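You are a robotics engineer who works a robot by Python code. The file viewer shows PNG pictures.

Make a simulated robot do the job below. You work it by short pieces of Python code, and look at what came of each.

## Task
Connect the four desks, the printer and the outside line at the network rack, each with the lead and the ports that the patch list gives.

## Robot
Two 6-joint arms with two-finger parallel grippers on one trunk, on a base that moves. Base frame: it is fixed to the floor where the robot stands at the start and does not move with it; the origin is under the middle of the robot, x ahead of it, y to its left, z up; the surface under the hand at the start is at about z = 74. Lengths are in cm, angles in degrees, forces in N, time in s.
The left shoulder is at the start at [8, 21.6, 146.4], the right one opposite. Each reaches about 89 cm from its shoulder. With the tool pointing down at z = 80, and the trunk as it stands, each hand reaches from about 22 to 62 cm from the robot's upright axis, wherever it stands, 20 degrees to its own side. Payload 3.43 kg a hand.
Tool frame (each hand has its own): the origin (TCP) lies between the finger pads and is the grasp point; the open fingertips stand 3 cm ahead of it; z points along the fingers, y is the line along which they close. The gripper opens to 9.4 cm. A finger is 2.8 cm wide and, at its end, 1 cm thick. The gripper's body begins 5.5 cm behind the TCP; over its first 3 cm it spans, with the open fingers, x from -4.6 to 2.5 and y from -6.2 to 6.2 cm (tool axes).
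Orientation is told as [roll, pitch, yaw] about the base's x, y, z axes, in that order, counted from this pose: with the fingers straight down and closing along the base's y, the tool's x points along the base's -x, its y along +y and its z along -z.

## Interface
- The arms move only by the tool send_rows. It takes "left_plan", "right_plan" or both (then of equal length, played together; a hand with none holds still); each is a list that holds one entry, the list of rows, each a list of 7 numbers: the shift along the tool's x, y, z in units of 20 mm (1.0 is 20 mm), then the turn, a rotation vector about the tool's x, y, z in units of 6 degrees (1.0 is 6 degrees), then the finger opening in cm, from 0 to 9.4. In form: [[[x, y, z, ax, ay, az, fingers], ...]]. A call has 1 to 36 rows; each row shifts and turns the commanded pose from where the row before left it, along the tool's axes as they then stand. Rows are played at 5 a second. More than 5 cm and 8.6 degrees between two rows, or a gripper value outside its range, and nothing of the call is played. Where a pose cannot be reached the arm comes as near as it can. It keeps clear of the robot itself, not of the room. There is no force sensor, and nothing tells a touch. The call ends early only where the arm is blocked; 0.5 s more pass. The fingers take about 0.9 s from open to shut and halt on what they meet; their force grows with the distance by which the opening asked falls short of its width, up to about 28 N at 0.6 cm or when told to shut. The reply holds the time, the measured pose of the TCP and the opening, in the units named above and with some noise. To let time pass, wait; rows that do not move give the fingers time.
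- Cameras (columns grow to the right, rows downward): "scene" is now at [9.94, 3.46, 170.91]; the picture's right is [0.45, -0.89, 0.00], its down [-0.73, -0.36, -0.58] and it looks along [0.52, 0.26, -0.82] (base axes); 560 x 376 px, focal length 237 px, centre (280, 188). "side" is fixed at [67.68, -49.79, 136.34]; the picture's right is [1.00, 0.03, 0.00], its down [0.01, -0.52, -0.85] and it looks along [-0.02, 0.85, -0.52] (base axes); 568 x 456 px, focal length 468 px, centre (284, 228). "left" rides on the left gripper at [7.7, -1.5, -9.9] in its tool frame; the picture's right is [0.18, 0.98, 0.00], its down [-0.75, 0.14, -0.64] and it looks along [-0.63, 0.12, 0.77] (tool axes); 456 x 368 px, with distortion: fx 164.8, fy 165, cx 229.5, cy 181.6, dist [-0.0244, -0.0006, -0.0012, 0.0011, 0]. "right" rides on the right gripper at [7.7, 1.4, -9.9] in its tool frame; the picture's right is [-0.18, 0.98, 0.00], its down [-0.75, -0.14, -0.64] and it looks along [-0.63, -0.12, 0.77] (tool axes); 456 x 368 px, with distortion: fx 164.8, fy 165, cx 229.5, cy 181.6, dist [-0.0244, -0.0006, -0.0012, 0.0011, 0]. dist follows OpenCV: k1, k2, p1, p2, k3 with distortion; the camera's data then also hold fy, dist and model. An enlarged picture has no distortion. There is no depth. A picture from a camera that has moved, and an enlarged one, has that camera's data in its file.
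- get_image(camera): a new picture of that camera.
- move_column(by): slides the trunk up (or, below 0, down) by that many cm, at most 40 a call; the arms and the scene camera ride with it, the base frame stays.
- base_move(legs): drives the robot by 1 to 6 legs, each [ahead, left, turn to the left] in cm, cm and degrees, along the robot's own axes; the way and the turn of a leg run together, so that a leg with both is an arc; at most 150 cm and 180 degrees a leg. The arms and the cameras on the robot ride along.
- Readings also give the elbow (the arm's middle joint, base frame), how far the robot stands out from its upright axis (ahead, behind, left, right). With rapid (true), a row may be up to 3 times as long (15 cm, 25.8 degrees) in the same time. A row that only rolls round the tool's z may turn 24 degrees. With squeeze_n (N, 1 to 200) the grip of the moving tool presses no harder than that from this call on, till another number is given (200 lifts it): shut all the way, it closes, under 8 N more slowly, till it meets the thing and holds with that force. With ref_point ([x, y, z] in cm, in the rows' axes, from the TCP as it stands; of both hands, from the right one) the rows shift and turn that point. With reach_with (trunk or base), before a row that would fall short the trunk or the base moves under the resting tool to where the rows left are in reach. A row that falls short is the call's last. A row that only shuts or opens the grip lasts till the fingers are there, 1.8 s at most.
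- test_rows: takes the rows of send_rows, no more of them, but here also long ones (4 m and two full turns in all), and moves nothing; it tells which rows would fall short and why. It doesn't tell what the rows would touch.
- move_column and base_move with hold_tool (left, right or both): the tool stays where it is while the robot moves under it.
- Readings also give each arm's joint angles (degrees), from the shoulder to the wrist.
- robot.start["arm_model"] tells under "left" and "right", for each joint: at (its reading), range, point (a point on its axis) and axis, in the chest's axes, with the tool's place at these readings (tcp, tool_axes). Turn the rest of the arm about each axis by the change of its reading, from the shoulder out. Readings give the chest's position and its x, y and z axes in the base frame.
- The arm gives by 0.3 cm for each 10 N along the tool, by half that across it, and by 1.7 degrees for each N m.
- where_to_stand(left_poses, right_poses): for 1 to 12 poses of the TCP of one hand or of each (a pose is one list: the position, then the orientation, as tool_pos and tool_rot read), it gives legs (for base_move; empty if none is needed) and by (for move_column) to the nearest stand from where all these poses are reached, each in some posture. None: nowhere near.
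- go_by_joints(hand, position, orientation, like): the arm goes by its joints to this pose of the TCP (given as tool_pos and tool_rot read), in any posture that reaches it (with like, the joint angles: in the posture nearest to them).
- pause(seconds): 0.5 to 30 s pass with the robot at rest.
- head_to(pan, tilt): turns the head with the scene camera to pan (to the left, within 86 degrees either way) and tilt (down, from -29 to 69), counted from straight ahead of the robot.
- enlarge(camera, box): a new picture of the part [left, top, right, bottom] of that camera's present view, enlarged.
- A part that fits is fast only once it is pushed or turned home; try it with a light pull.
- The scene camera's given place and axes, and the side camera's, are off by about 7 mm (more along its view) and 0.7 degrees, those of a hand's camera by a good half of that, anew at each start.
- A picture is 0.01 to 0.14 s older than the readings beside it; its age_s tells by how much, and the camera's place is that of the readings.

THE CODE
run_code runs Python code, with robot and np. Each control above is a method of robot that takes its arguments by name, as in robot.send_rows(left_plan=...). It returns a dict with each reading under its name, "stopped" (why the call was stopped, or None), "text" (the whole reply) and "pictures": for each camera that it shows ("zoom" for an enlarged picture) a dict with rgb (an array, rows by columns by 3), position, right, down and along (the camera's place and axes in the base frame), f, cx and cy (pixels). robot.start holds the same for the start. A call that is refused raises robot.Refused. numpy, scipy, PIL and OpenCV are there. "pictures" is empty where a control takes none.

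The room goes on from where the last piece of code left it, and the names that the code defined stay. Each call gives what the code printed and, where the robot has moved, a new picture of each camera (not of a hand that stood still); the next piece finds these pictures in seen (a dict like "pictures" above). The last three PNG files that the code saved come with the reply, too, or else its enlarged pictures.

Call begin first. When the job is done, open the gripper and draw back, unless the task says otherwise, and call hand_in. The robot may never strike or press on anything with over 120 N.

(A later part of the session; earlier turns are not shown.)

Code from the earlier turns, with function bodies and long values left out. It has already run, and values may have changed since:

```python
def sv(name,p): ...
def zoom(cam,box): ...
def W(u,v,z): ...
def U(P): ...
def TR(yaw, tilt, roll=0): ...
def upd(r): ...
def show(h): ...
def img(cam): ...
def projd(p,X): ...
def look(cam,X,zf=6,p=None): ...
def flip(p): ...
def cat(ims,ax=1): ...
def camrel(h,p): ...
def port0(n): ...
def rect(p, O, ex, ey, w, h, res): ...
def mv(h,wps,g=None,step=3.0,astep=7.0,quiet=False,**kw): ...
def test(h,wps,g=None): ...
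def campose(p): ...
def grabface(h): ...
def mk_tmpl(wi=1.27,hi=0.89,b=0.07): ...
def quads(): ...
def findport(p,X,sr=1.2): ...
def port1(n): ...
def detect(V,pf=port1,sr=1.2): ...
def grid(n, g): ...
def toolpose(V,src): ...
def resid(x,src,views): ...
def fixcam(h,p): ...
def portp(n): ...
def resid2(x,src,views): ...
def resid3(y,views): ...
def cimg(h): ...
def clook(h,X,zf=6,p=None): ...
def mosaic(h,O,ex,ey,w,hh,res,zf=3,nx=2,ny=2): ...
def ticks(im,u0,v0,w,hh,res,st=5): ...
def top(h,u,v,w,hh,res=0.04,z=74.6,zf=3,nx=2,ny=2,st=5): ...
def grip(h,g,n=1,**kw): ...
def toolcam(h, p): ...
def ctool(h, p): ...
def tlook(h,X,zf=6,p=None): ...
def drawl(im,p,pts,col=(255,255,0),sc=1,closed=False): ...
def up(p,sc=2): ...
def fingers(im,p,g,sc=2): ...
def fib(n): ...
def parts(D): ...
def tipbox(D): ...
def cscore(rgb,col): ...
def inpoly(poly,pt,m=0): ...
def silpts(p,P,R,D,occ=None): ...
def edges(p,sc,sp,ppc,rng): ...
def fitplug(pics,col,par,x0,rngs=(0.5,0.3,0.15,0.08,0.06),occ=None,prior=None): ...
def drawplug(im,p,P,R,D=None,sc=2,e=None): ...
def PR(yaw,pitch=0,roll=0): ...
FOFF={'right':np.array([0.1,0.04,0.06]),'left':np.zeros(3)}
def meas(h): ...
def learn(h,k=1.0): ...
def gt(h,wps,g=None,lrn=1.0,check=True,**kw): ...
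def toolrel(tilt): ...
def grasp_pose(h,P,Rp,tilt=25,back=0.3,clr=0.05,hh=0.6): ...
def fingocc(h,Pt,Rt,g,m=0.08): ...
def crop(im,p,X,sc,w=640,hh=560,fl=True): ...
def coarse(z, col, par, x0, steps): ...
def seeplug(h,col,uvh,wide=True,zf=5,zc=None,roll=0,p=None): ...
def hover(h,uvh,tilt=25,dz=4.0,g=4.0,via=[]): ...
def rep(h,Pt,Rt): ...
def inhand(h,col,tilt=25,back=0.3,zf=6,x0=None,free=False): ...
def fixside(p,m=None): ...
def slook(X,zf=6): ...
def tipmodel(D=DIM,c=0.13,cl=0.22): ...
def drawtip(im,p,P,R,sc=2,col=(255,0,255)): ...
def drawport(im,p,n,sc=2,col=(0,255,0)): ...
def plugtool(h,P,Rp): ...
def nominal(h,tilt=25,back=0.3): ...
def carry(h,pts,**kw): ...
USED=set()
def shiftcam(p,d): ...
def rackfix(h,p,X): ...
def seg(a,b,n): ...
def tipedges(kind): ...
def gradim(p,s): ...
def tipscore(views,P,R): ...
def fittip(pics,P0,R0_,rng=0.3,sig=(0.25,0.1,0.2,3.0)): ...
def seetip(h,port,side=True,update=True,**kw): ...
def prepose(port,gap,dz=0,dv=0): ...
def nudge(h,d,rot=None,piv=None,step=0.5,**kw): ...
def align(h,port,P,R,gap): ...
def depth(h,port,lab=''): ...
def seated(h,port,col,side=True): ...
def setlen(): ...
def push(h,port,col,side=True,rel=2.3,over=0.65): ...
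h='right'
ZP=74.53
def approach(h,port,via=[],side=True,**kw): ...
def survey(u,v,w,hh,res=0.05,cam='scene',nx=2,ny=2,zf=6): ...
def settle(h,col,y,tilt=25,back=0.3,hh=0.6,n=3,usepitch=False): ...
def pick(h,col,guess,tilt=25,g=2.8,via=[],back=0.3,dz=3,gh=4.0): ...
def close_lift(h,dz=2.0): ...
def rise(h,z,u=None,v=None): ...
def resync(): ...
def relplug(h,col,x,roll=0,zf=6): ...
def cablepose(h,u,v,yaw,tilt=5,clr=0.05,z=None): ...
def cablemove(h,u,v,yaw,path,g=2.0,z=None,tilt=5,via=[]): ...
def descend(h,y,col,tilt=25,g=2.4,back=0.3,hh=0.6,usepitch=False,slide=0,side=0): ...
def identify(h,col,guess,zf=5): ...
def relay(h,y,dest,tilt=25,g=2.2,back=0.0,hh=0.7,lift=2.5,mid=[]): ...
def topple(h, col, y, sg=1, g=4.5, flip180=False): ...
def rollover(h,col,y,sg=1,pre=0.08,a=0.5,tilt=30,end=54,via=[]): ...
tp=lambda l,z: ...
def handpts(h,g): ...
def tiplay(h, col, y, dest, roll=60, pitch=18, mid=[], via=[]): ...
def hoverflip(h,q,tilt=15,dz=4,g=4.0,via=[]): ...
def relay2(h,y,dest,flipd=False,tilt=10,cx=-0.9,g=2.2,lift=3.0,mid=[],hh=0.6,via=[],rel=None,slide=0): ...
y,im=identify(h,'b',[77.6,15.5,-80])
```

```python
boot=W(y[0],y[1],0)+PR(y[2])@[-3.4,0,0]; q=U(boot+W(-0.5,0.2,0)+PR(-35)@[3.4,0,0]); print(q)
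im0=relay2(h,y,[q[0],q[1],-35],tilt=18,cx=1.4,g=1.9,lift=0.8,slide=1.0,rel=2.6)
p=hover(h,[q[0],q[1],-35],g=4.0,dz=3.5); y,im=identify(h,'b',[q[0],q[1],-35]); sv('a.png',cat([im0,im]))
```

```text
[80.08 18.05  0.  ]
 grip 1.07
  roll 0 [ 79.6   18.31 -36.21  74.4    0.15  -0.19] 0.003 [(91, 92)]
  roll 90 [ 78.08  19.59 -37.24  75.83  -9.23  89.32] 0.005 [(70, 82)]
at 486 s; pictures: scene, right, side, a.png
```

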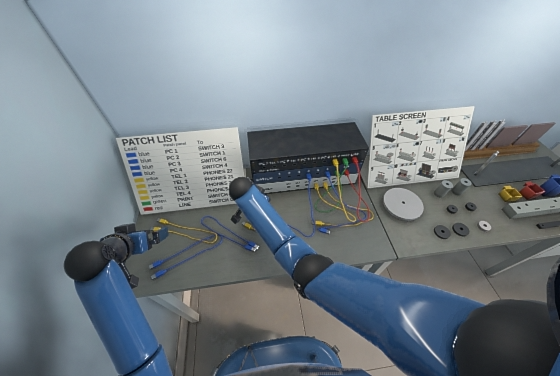

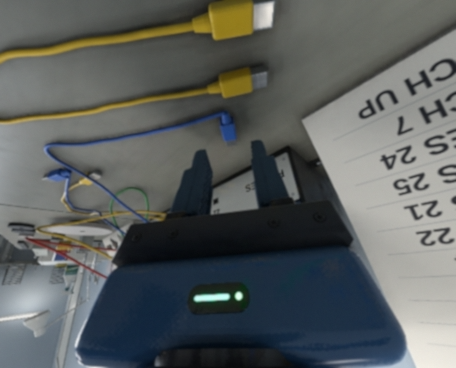

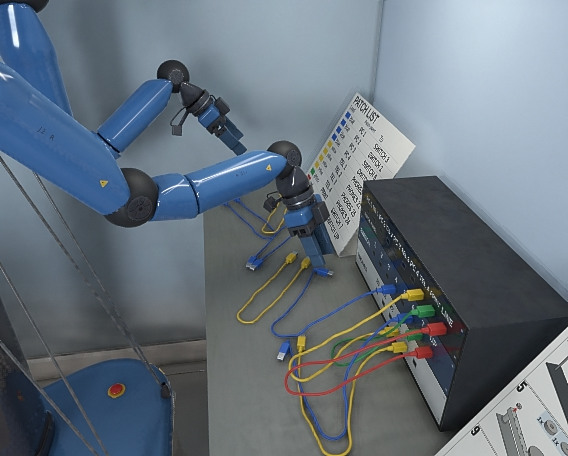

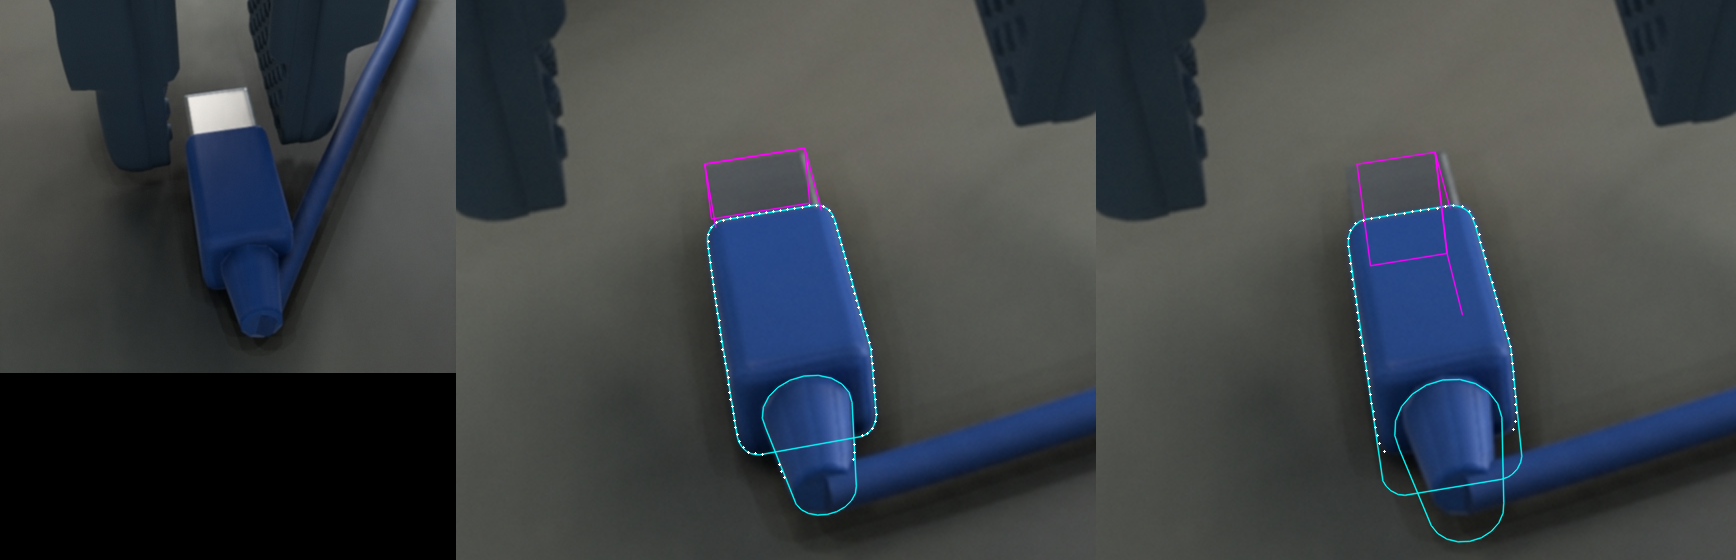

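```python
y,im=descend(h,y,'b',g=2.3,back=0.3,slide=0.5); sv('a.png',im)
w=close_lift(h)
if 1.2<w<1.35:
    im2=approach(h,'PC4',via=[(80,16,82,-20),(81,8,91,0),(81.5,-4,91.3,0)]); sv('b.png',im2)
```

```text
plug [ 79.48  18.27 -35.89  74.56   1.     0.54] 0.002 [(76, 80)] err [-0.01 -0.1  -0.02] yaw 0.2
 grip 1.27
 ports 4 0.09 camfix [ 0.03 -0.01  0.01] | fit [-0.13 -0.05  0.04  0.07] 53.4 | tip-port [-0.83  0.05  0.14] yaw,pitch,roll [-0.37  0.14 -0.  ]
 ports 4 0.06 camfix [ 0.09  0.02 -0.  ] | fit [-0.04  0.01  0.01 -0.3 ] 55.8 | tip-port [-0.47  0.1   0.01] yaw,pitch,roll [ 0.09 -0.21  0.12]
 ports 4 0.06 camfix [ 0.01 -0.    0.01] | fit [ 0.01 -0.01  0.01 -0.13] 58.6 | tip-port [-0.31 -0.02 -0.04] yaw,pitch,roll [ 0.19 -0.08  0.07]
at 496 s; pictures: scene, right, side, a.png, b.png
```

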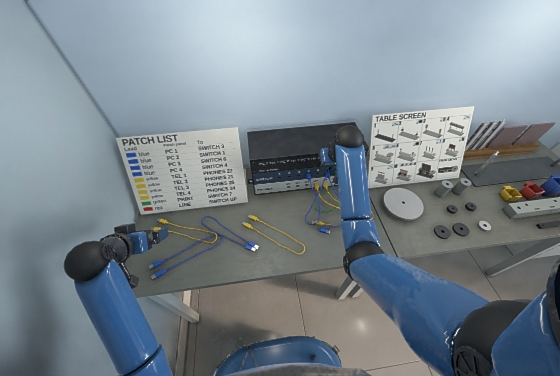

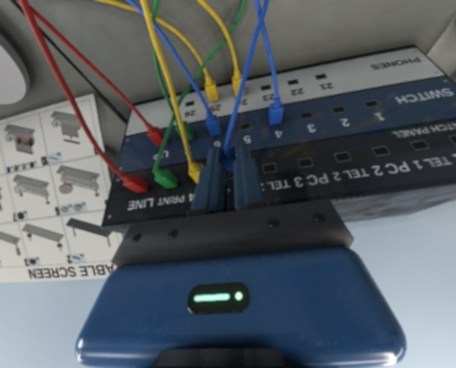

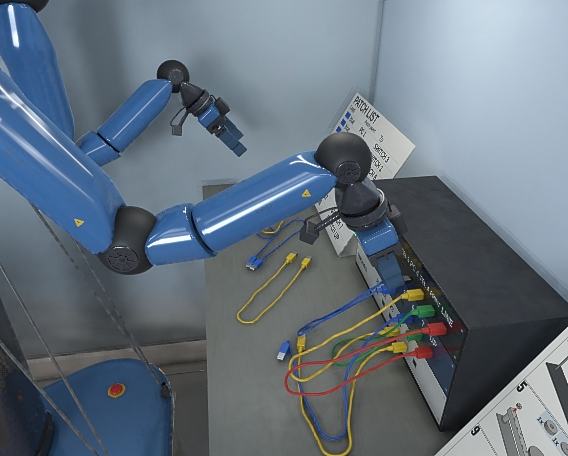

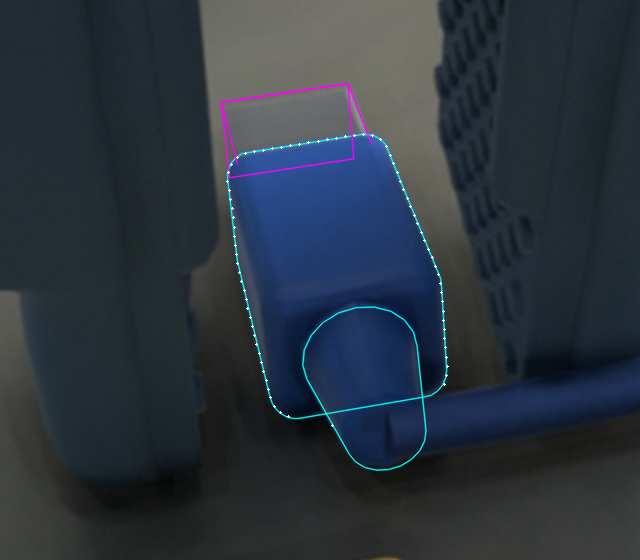

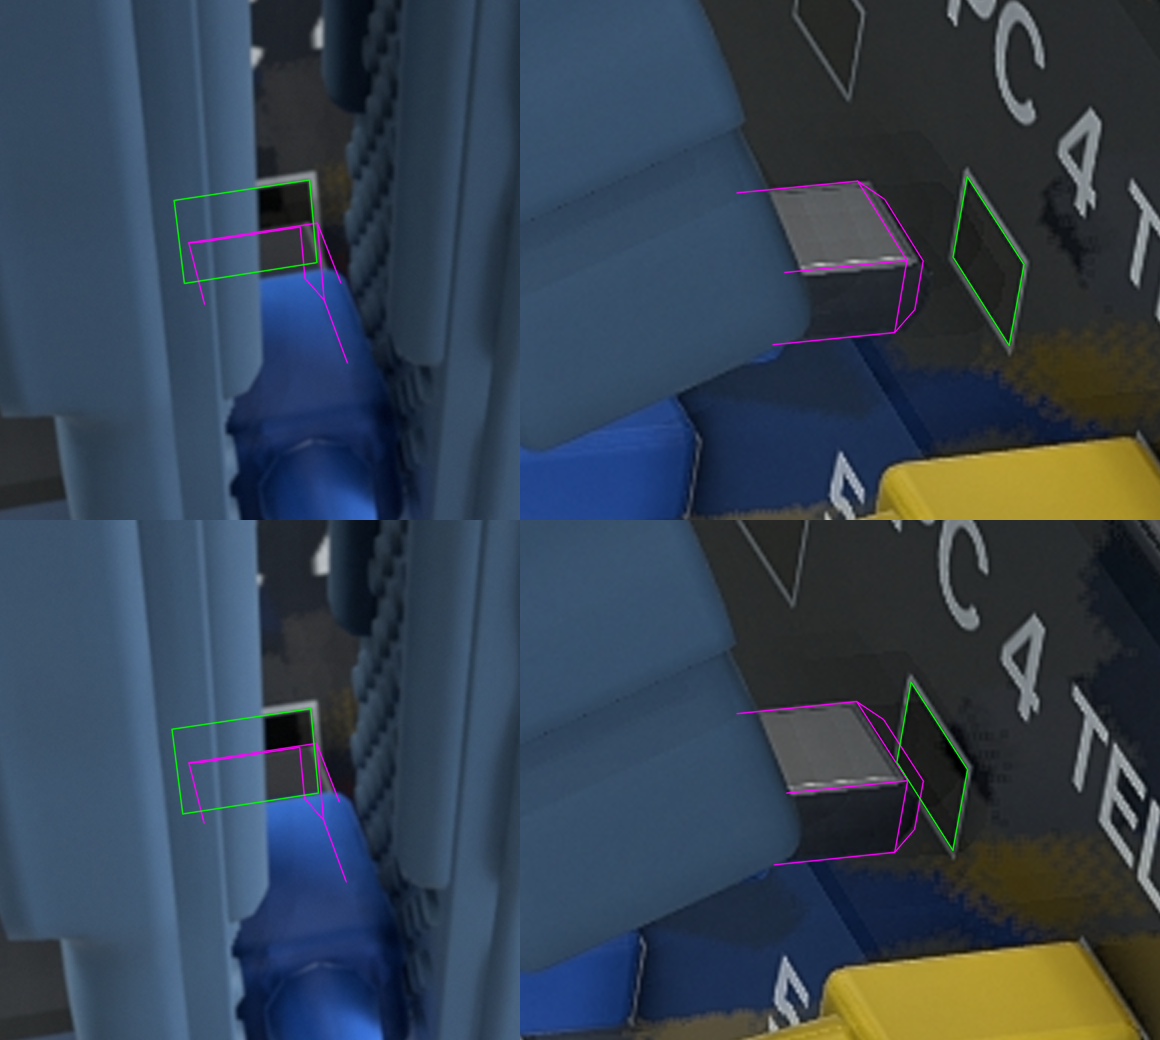

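```python
im=push(h,'PC4','b',rel=2.1); sv('a.png',im)
gt(h,[(W(76,-2,98),TR(0,30)),(W(64,-4,92),TR(0,24)),(W(62,-5,86),TR(0,14))],g=9.0)
im,_=top(h,67,-8,36,26,0.035,z=74.6,zf=2.6,nx=3,ny=2); sv('b.png',im)
sv('c.png',slook(W(70,-8,76),3))
```

```text
start shoulder-port [-1.66 -0.03 -0.04] [ 0.19 -0.08  0.07] n 4 grip 1.27
  cmd -0.85 shoulder-port [-0.95  0.   -0.03] [ 0.12 -0.18 -0.01] n 3 grip 1.27
  cmd 0.65 shoulder-port [-0.03 -0.04  0.02] [ 0.15 -0.91  0.13] n 2 grip 1.27
  pull -0.36 shoulder-port [-0.01 -0.03 -0.01] [0.11 0.3  0.04] n 3 grip 1.27
 seated PC4 [ 0.01 -0.01  0.    0.76] 0.006 [(87, 87), (103, 103)]
at 507 s; pictures: scene, right, side, a.png, b.png, c.png
```

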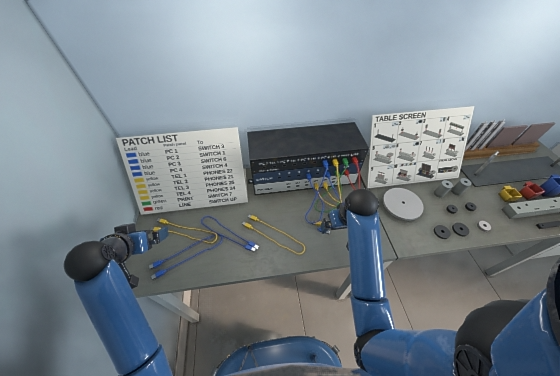

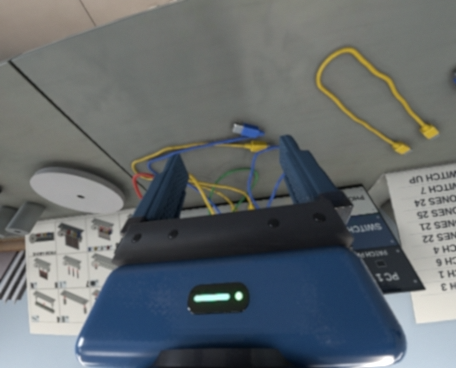

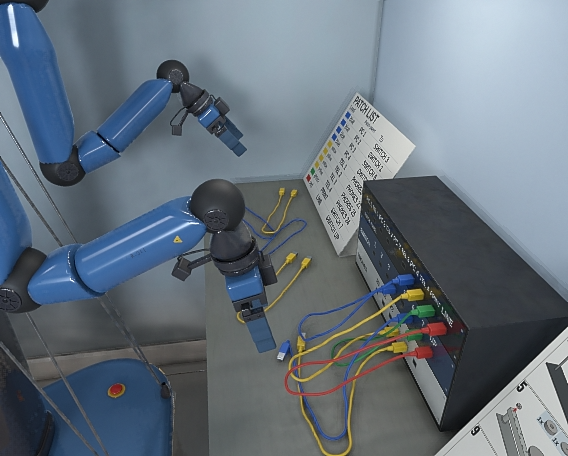

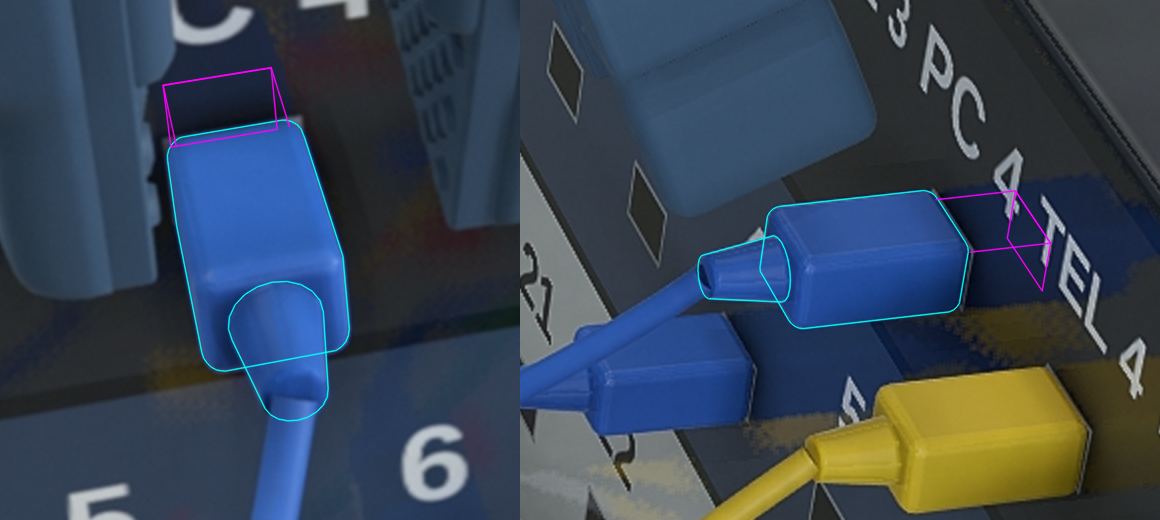

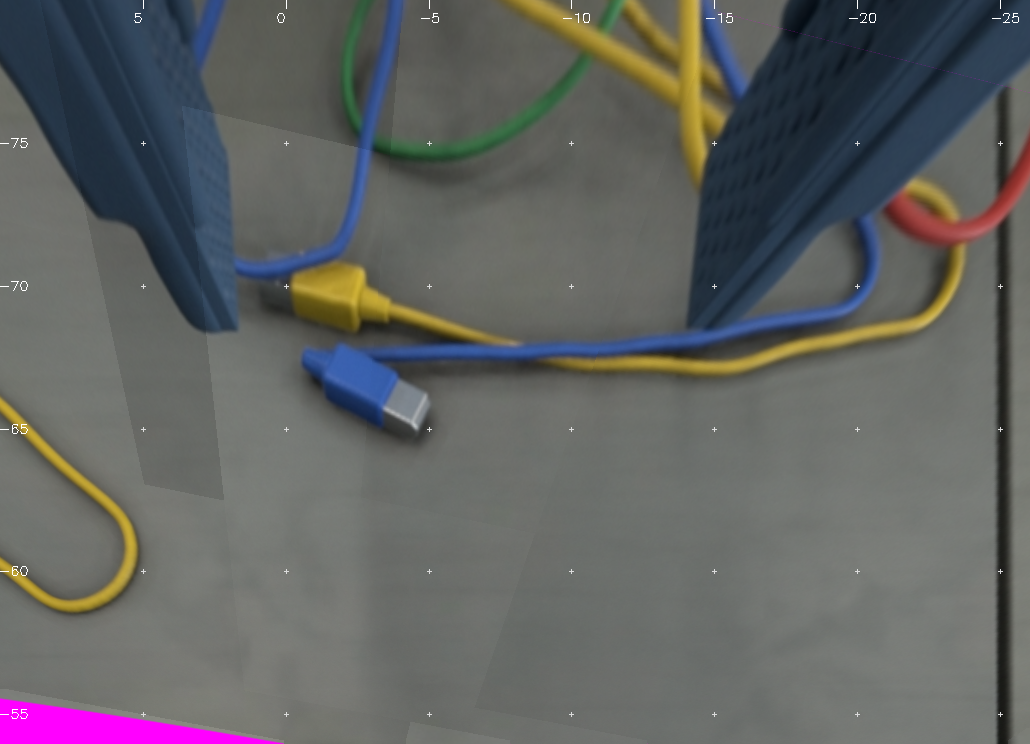

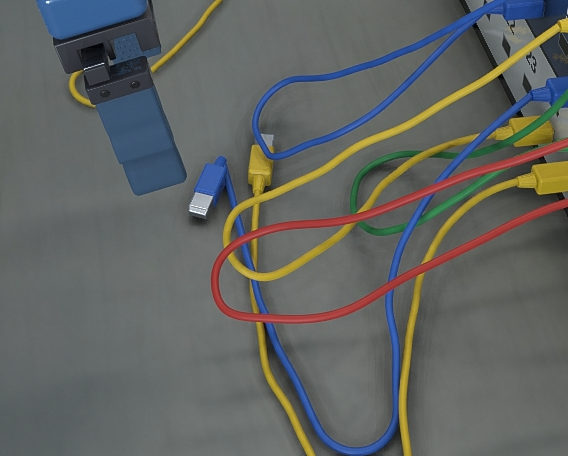

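```python
hoverflip(h,[66.1,-3.6,240],tilt=12,dz=4.5)
y,im=identify(h,'b',[66.1,-3.6,240]); sv('a.png',im)
if abs(y[5])<6:
    im0=relay2(h,y,[59.3,0.3,95],flipd=True,tilt=5,cx=1.6,g=1.8,lift=1.5,mid=[(58.5,-2.5,170)],slide=1.6,rel=2.6)
    upd(robot.pause(seconds=2)); sv('b.png',cat([im0,slook(W(64,-5,74.6),3.5)]))
```

```text
roll 0 [ 65.95  -3.82 242.4   74.43  -0.78   1.03] 0.006 [(64, 66)]
  roll 90 [ 65.11  -4.91 242.04  76.29   8.34  90.93] 0.005 [(59, 66)]
 grip 1.07
at 524 s; pictures: scene, right, side, a.png, b.png
```

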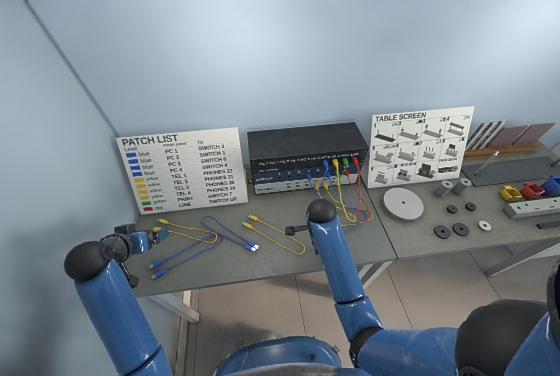

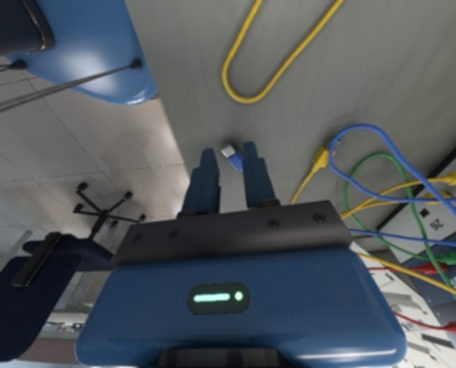

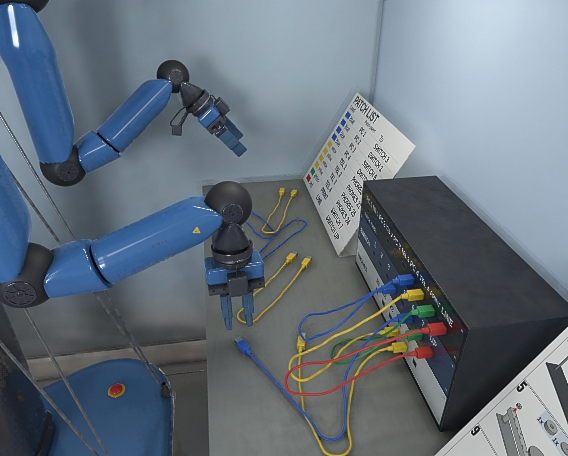

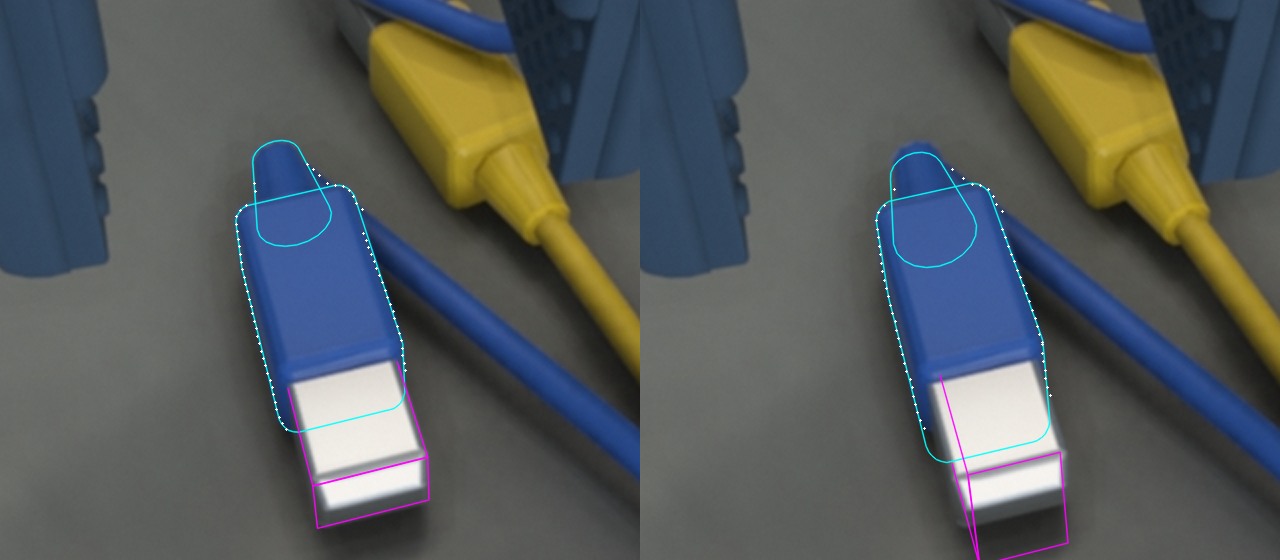

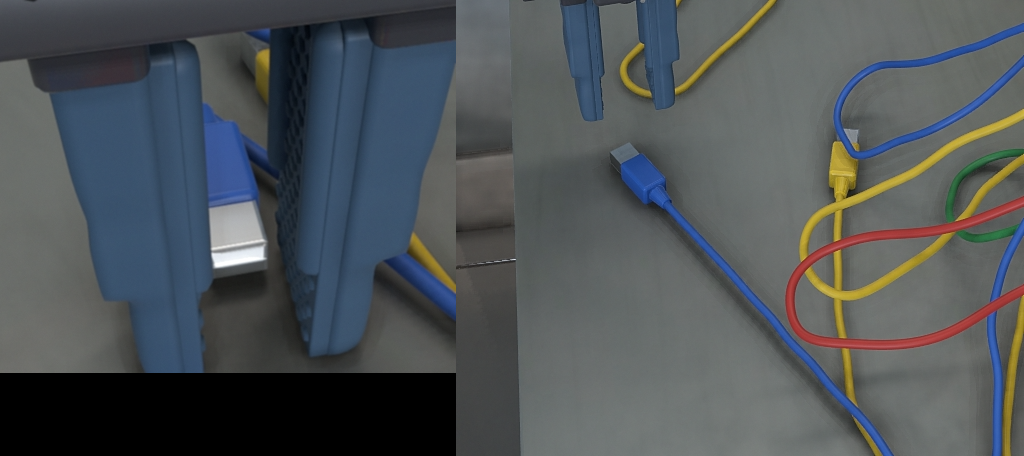

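```python
Pg,Rg=cablepose(h,68.6,-5.4,72,3)
gt(h,[(W(61,-2,86),TR(0,8)),(W(65,-4,84),TR(72,3))],g=3.0)
im,_=top(h,68,-4,14,12,0.02,z=74.4,zf=2.5,nx=1,ny=1,st=2); sv('a.png',im)
sv('b.png',look('scene',W(68,-6,77),6))
```

```text
at 529 s; pictures: scene, right, side, a.png, b.png
```

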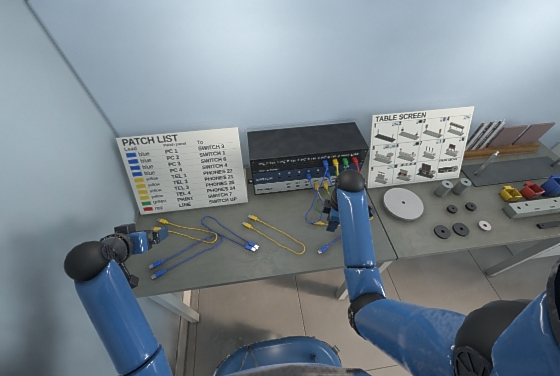

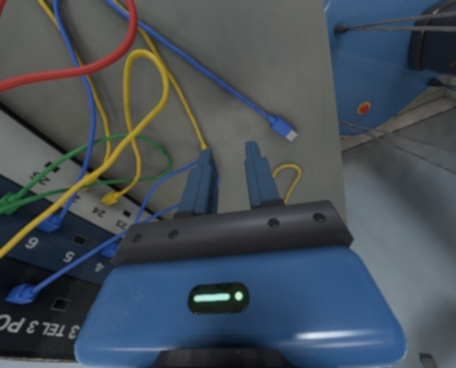

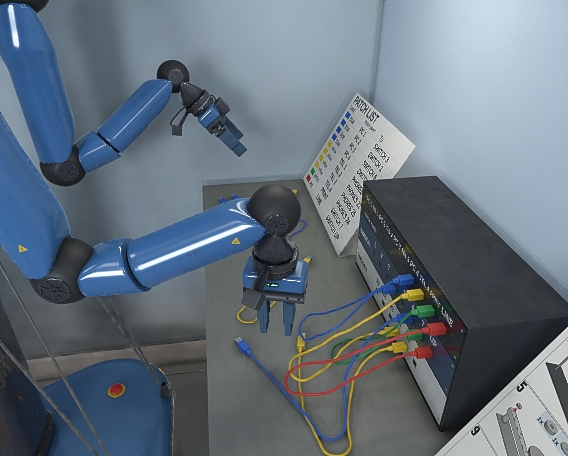

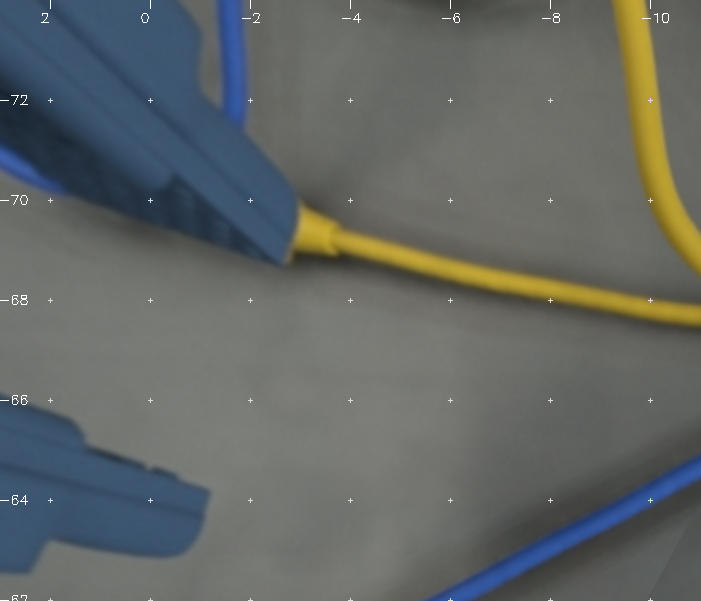

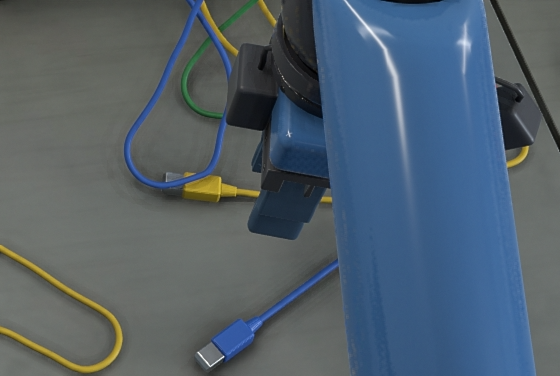

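```python
im=cablemove(h,68.7,-5.6,77,[(0,0,0.3),(-3.0,0.3,0.3),(-5.3,2.5,0.3),(-5.6,4.0,0.2)],g=1.8,tilt=3)
upd(robot.pause(seconds=1))
gt(h,[(W(60,0,85),TR(20,12))],g=6.0)
im2,_=top(h,65,-1,18,16,0.025,z=74.6,zf=2.6,nx=2,ny=2,st=2); sv('b.png',im2); sv('a.png',cat([im,slook(W(66,-1,74.6),6)]))
```

```text
pinch 0.29
at 540 s; pictures: scene, right, side, b.png, a.png
```

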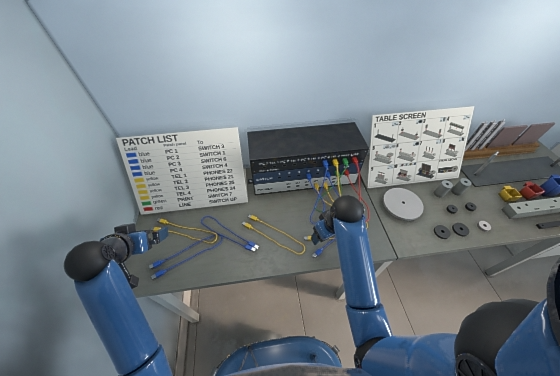

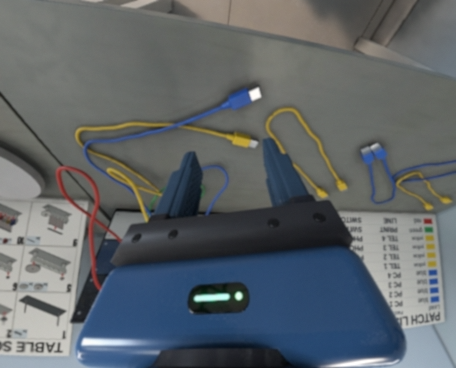

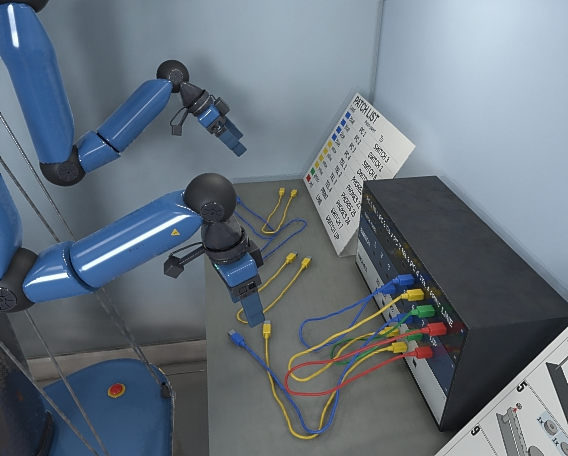

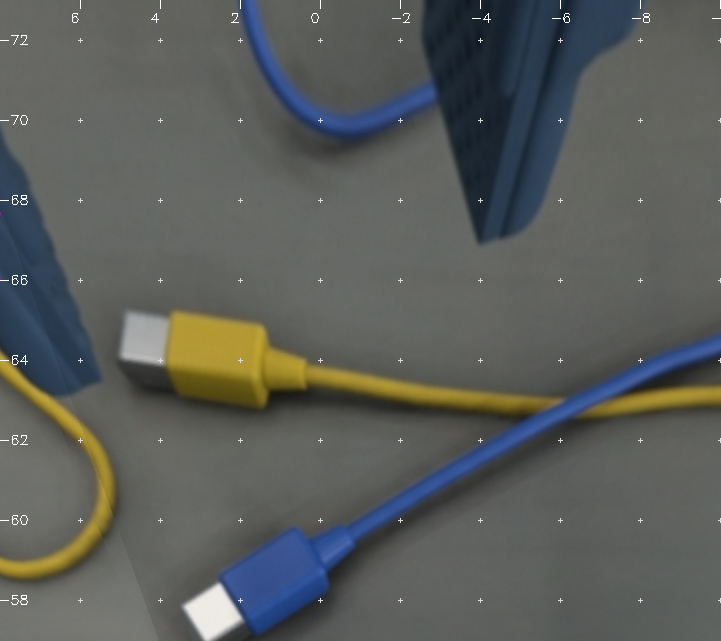

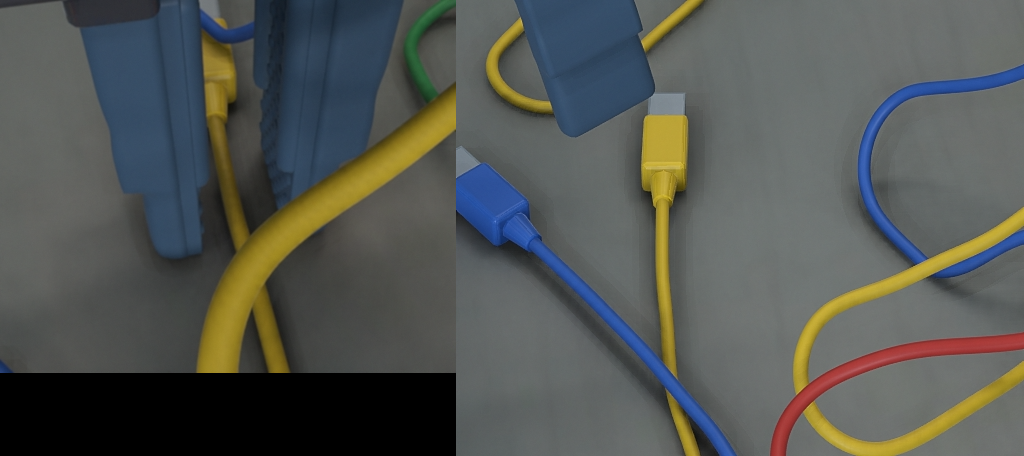

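```python
p=hover(h,[64.3,3.6,81],g=4.0,dz=3.5); y,im=identify(h,'y',[64.3,3.6,81]); sv('a.png',im)
if abs(y[5])<6 and abs(y[3]-ZP)<0.3:
    y,im=descend(h,y,'y',g=2.4,back=0.35); sv('b.png',im)
```

```text
roll 0 [64.26  3.94 81.64 74.39  1.46 -0.16] 0.004 [(93, 93)]
  roll 90 [63.79  2.   80.5  75.75 -9.83 88.92] 0.007 [(71, 81)]
  plug [64.31  3.76 81.27 74.41  0.63  0.22] 0.001 [(82, 82)] err [-0.23  0.08 -0.06] yaw -0.2
  plug [64.22  3.75 81.31 74.45  0.78  0.19] 0.001 [(81, 81)] err [-0.04  0.11 -0.04] yaw -0.2
at 545 s; pictures: scene, right, side, a.png, b.png
```

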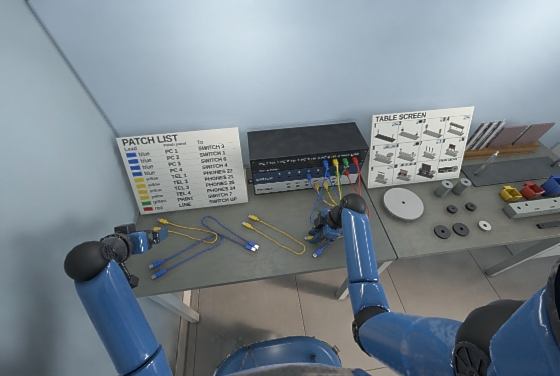

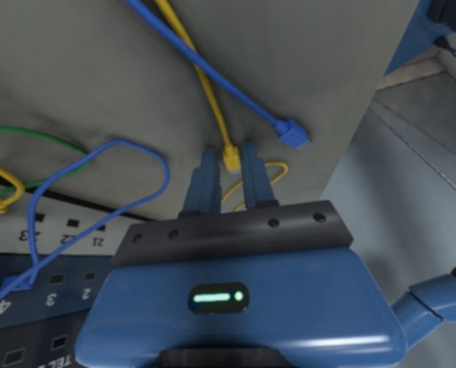

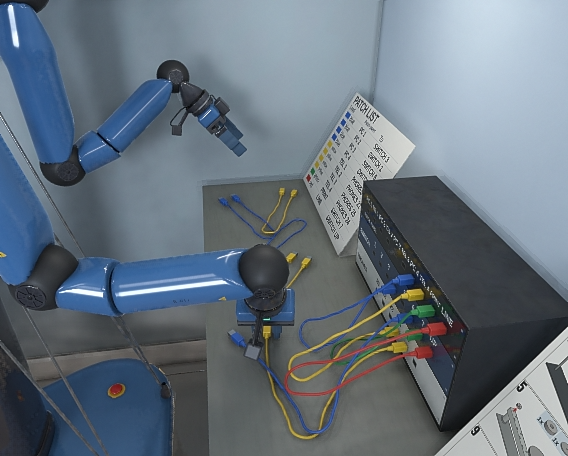

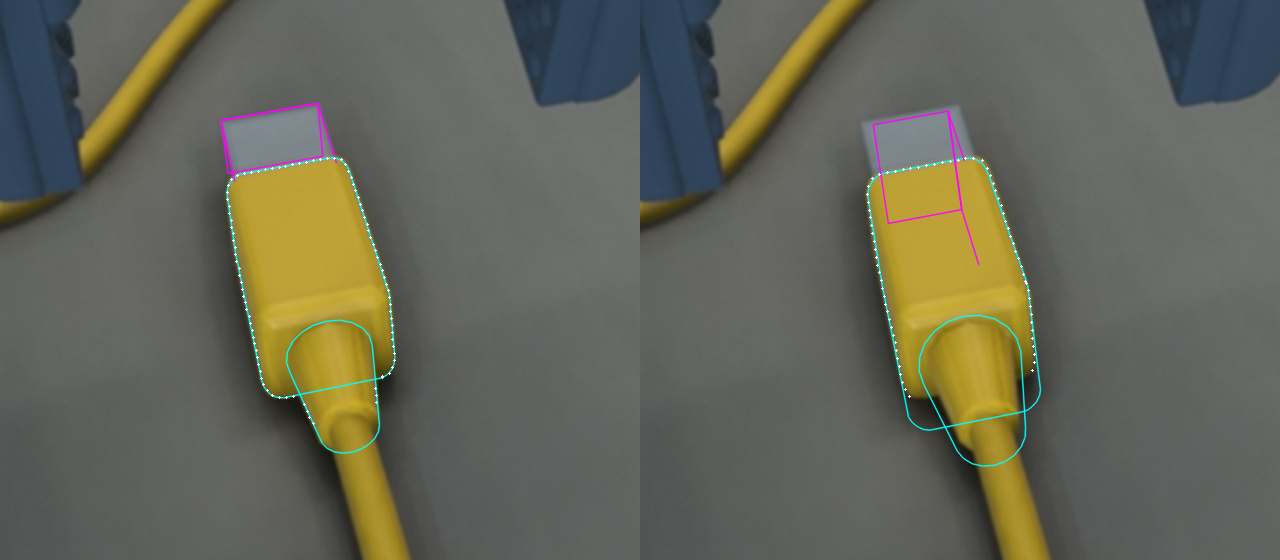

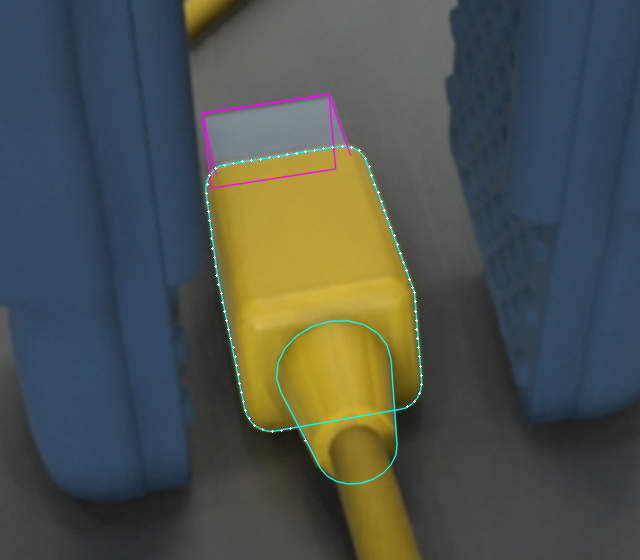

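```python
w=close_lift(h)
if 1.2<w<1.35:
    carry(h,[(67,4,82,55),(72,3,90,20),(77,1,92,0)],step=1.2)
    sv('c.png',zoom('side',[220,250,480,456])); sv('a.png',look('scene',W(70,-8,78),4))
```

```text
grip 1.31
at 551 s; pictures: scene, right, side, c.png, a.png
```

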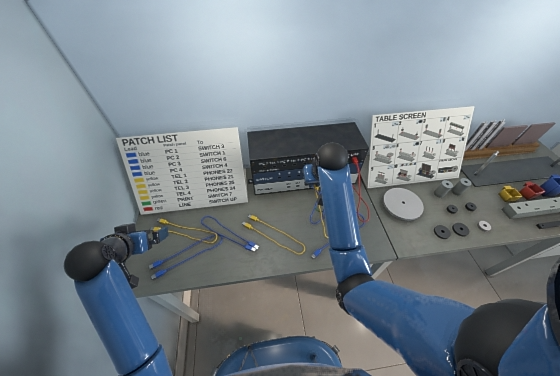

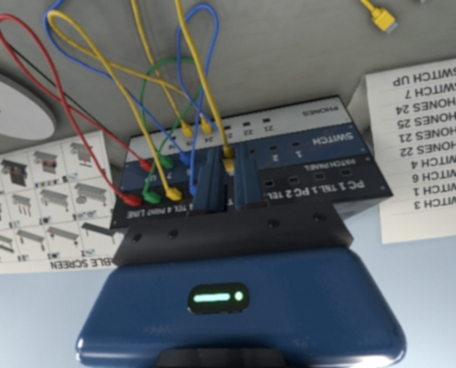

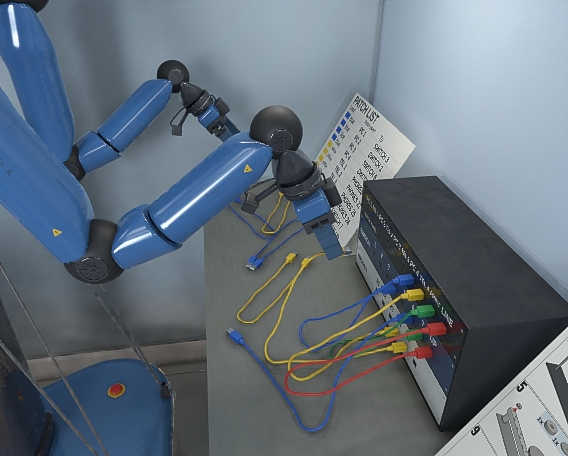

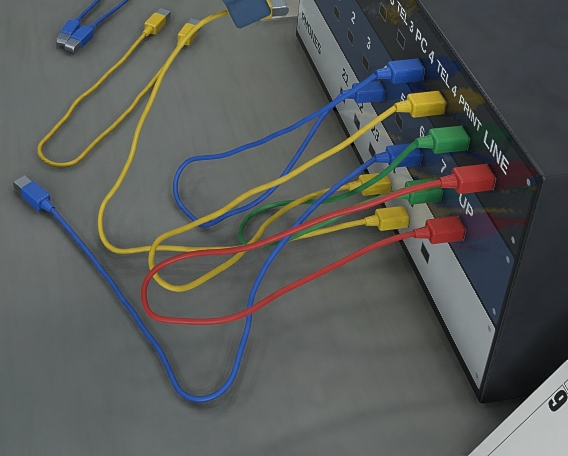

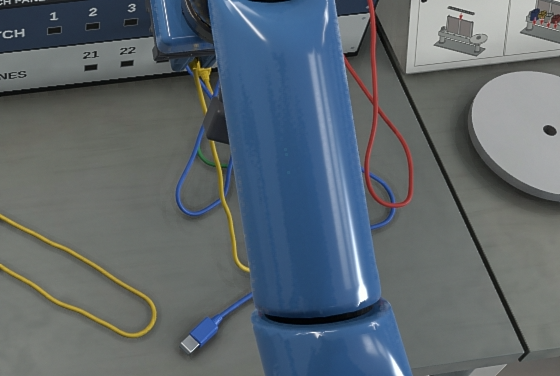

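```python
h='right'
im2=approach(h,'TEL3',via=[(81.5,-1.5,91.3,0)])
sv('a.png',im2)
```

```text
ports 4 0.07 camfix [ 0.08 -0.01  0.01] | fit [0.07 0.01 0.01 0.01] 54.0 | tip-port [-0.89 -0.04 -0.07] yaw,pitch,roll [-0.23 -0.01 -0.04]
 ports 4 0.15 camfix [ 0.1  -0.01 -0.03] | fit [-0.08 -0.04  0.1  -0.14] 56.7 | tip-port [-0.63  0.02  0.03] yaw,pitch,roll [ 0.22 -0.24  0.02]
at 553 s; pictures: scene, right, side, a.png
```

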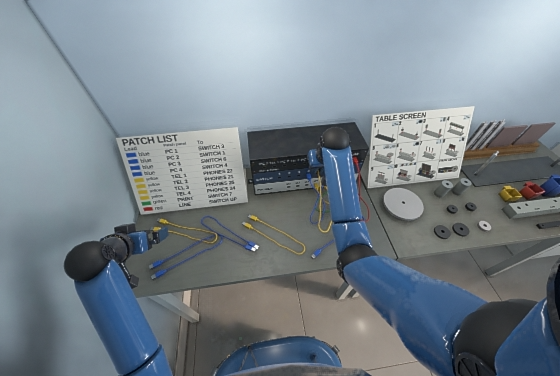

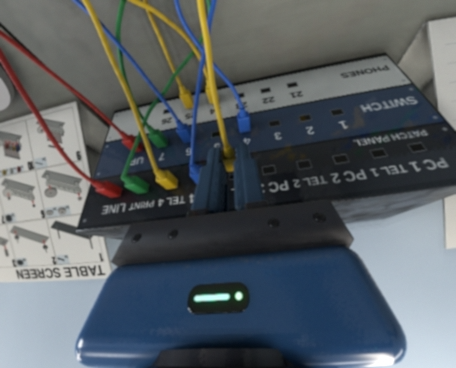

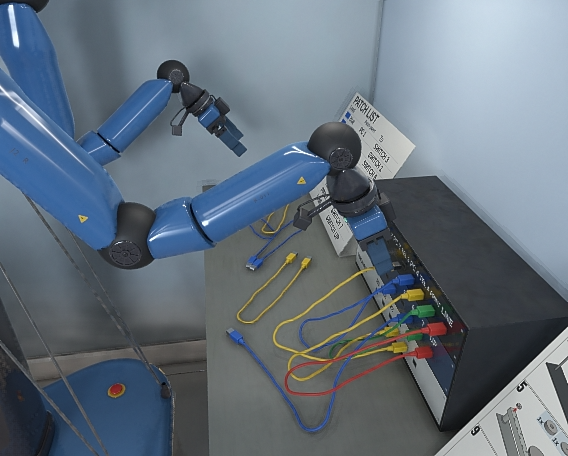

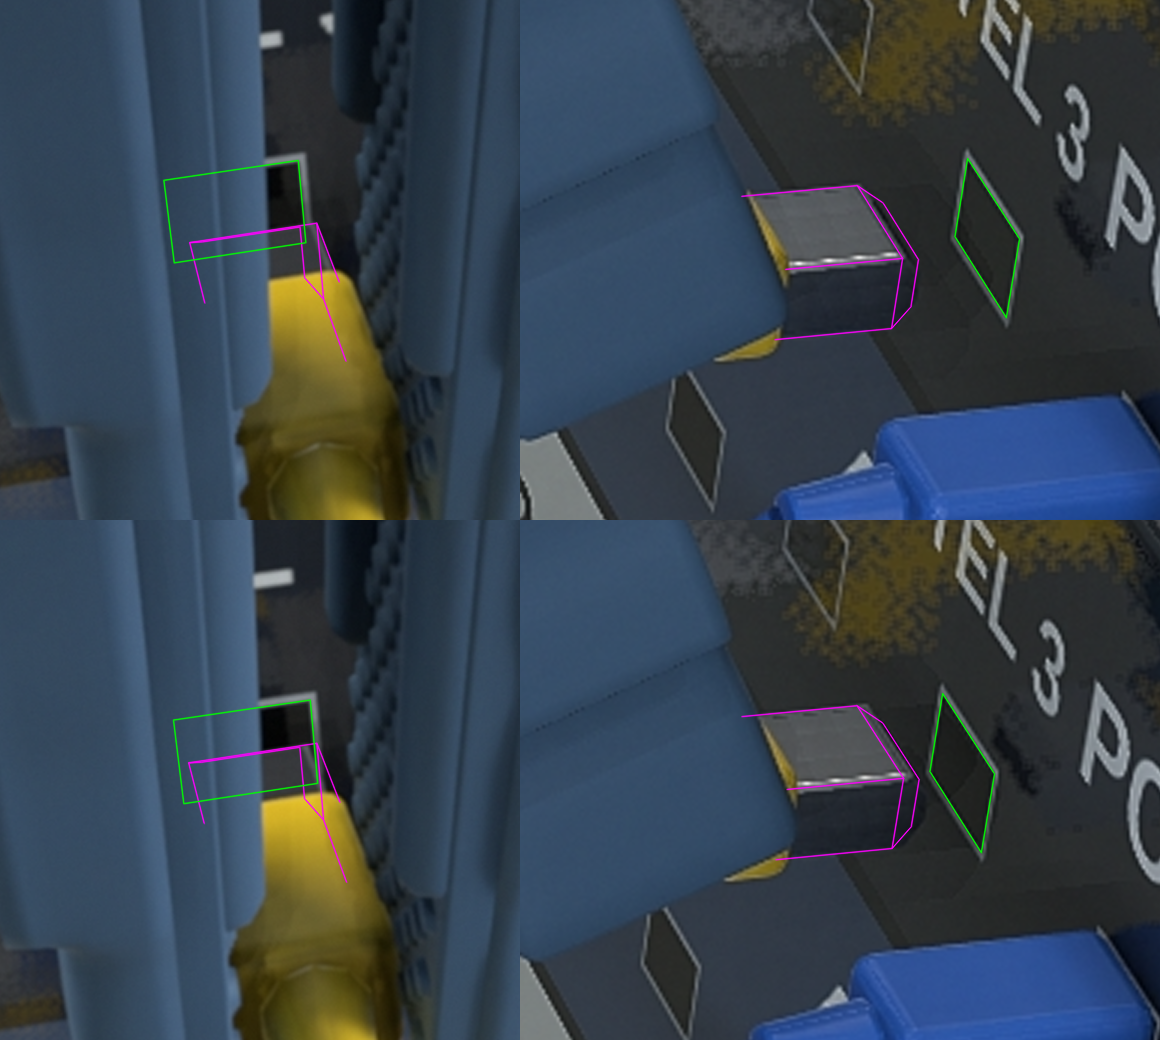

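```python
im3=push(h,'TEL3','y',rel=2.1)
sv('a.png',im3)
print(USED)
```

```text
start shoulder-port [-1.98  0.02  0.04] [ 0.22 -0.24  0.02] n 4 grip 1.31
  cmd -0.85 shoulder-port [-1.13 -0.04  0.08] [ 0.18 -0.18 -0.06] n 3 grip 1.31
  cmd 0.65 shoulder-port [-0.15 -0.04  0.11] [ 0.26 -0.88 -0.16] n 3 grip 1.31
  pull -0.48 shoulder-port [-0.2  -0.05  0.12] [ 0.26  0.39 -0.15] n 3 grip 1.31
 seated TEL3 [0.01 0.01 0.01 0.25] 0.005 [(84, 84), (102, 102)]
{'P24', 'S4', 'PC4', 'PRINT', 'S7', 'TEL4', 'UP', 'LINE', 'S6', 'TEL3', 'P25'}
at 562 s; pictures: scene, right, side, a.png
```

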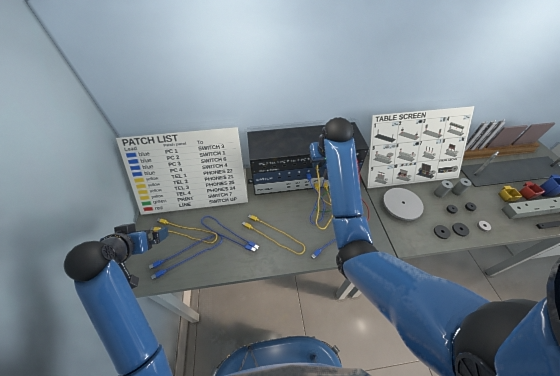

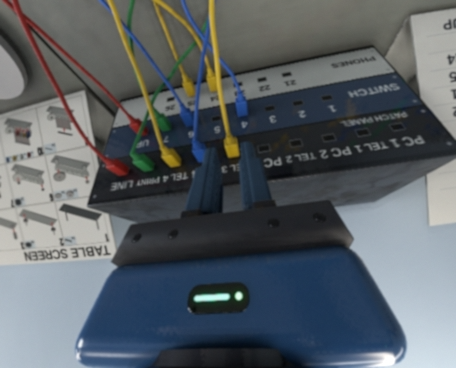

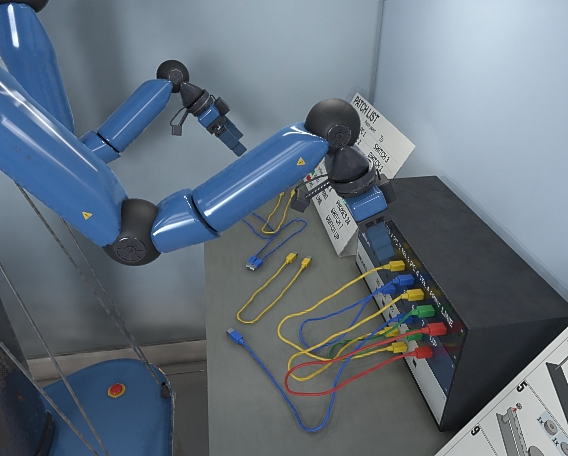

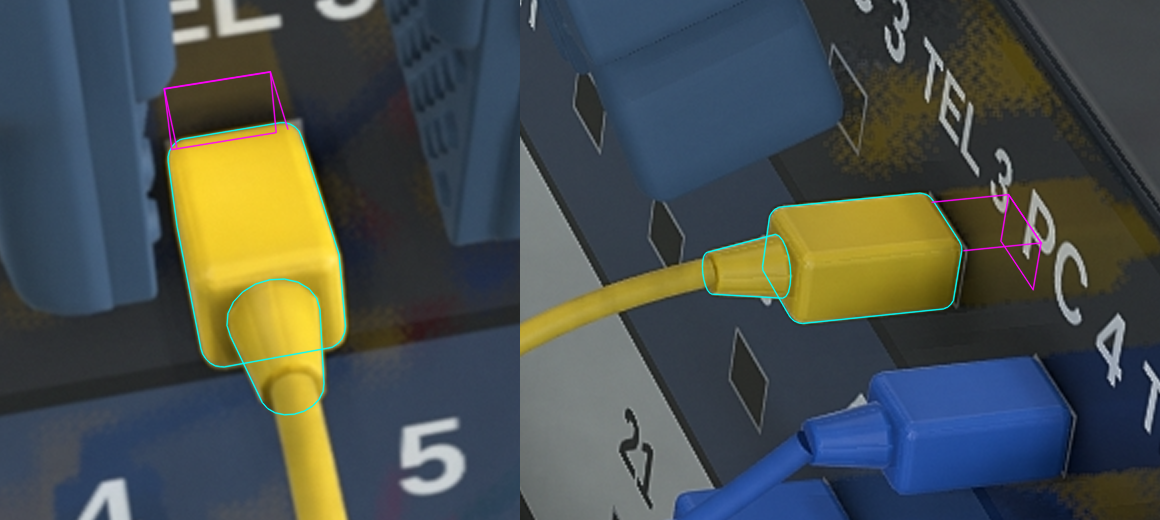

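```python
show(h)
gt(h,[(W(76,4,99),TR(0,25)),(W(66,14,94),TR(0,20)),(W(62,16,88),TR(0,18))],g=9.0)
show(h)
import inspect
```

```text
right uvz [81.6  -2.21 96.35] rpy [ -0.  -24.2   0.5] g 2.12 q [1.5, 29.4, 0.0, 94.2, 0.5, -99.4, -1.3]
right uvz [61.89 15.8  87.95] rpy [ -0.1 -18.2   0.1] g 8.96 q [-28.1, 4.9, 0.0, 115.3, -8.9, -103.9, 25.1]
at 564 s; pictures: scene, right, side
```

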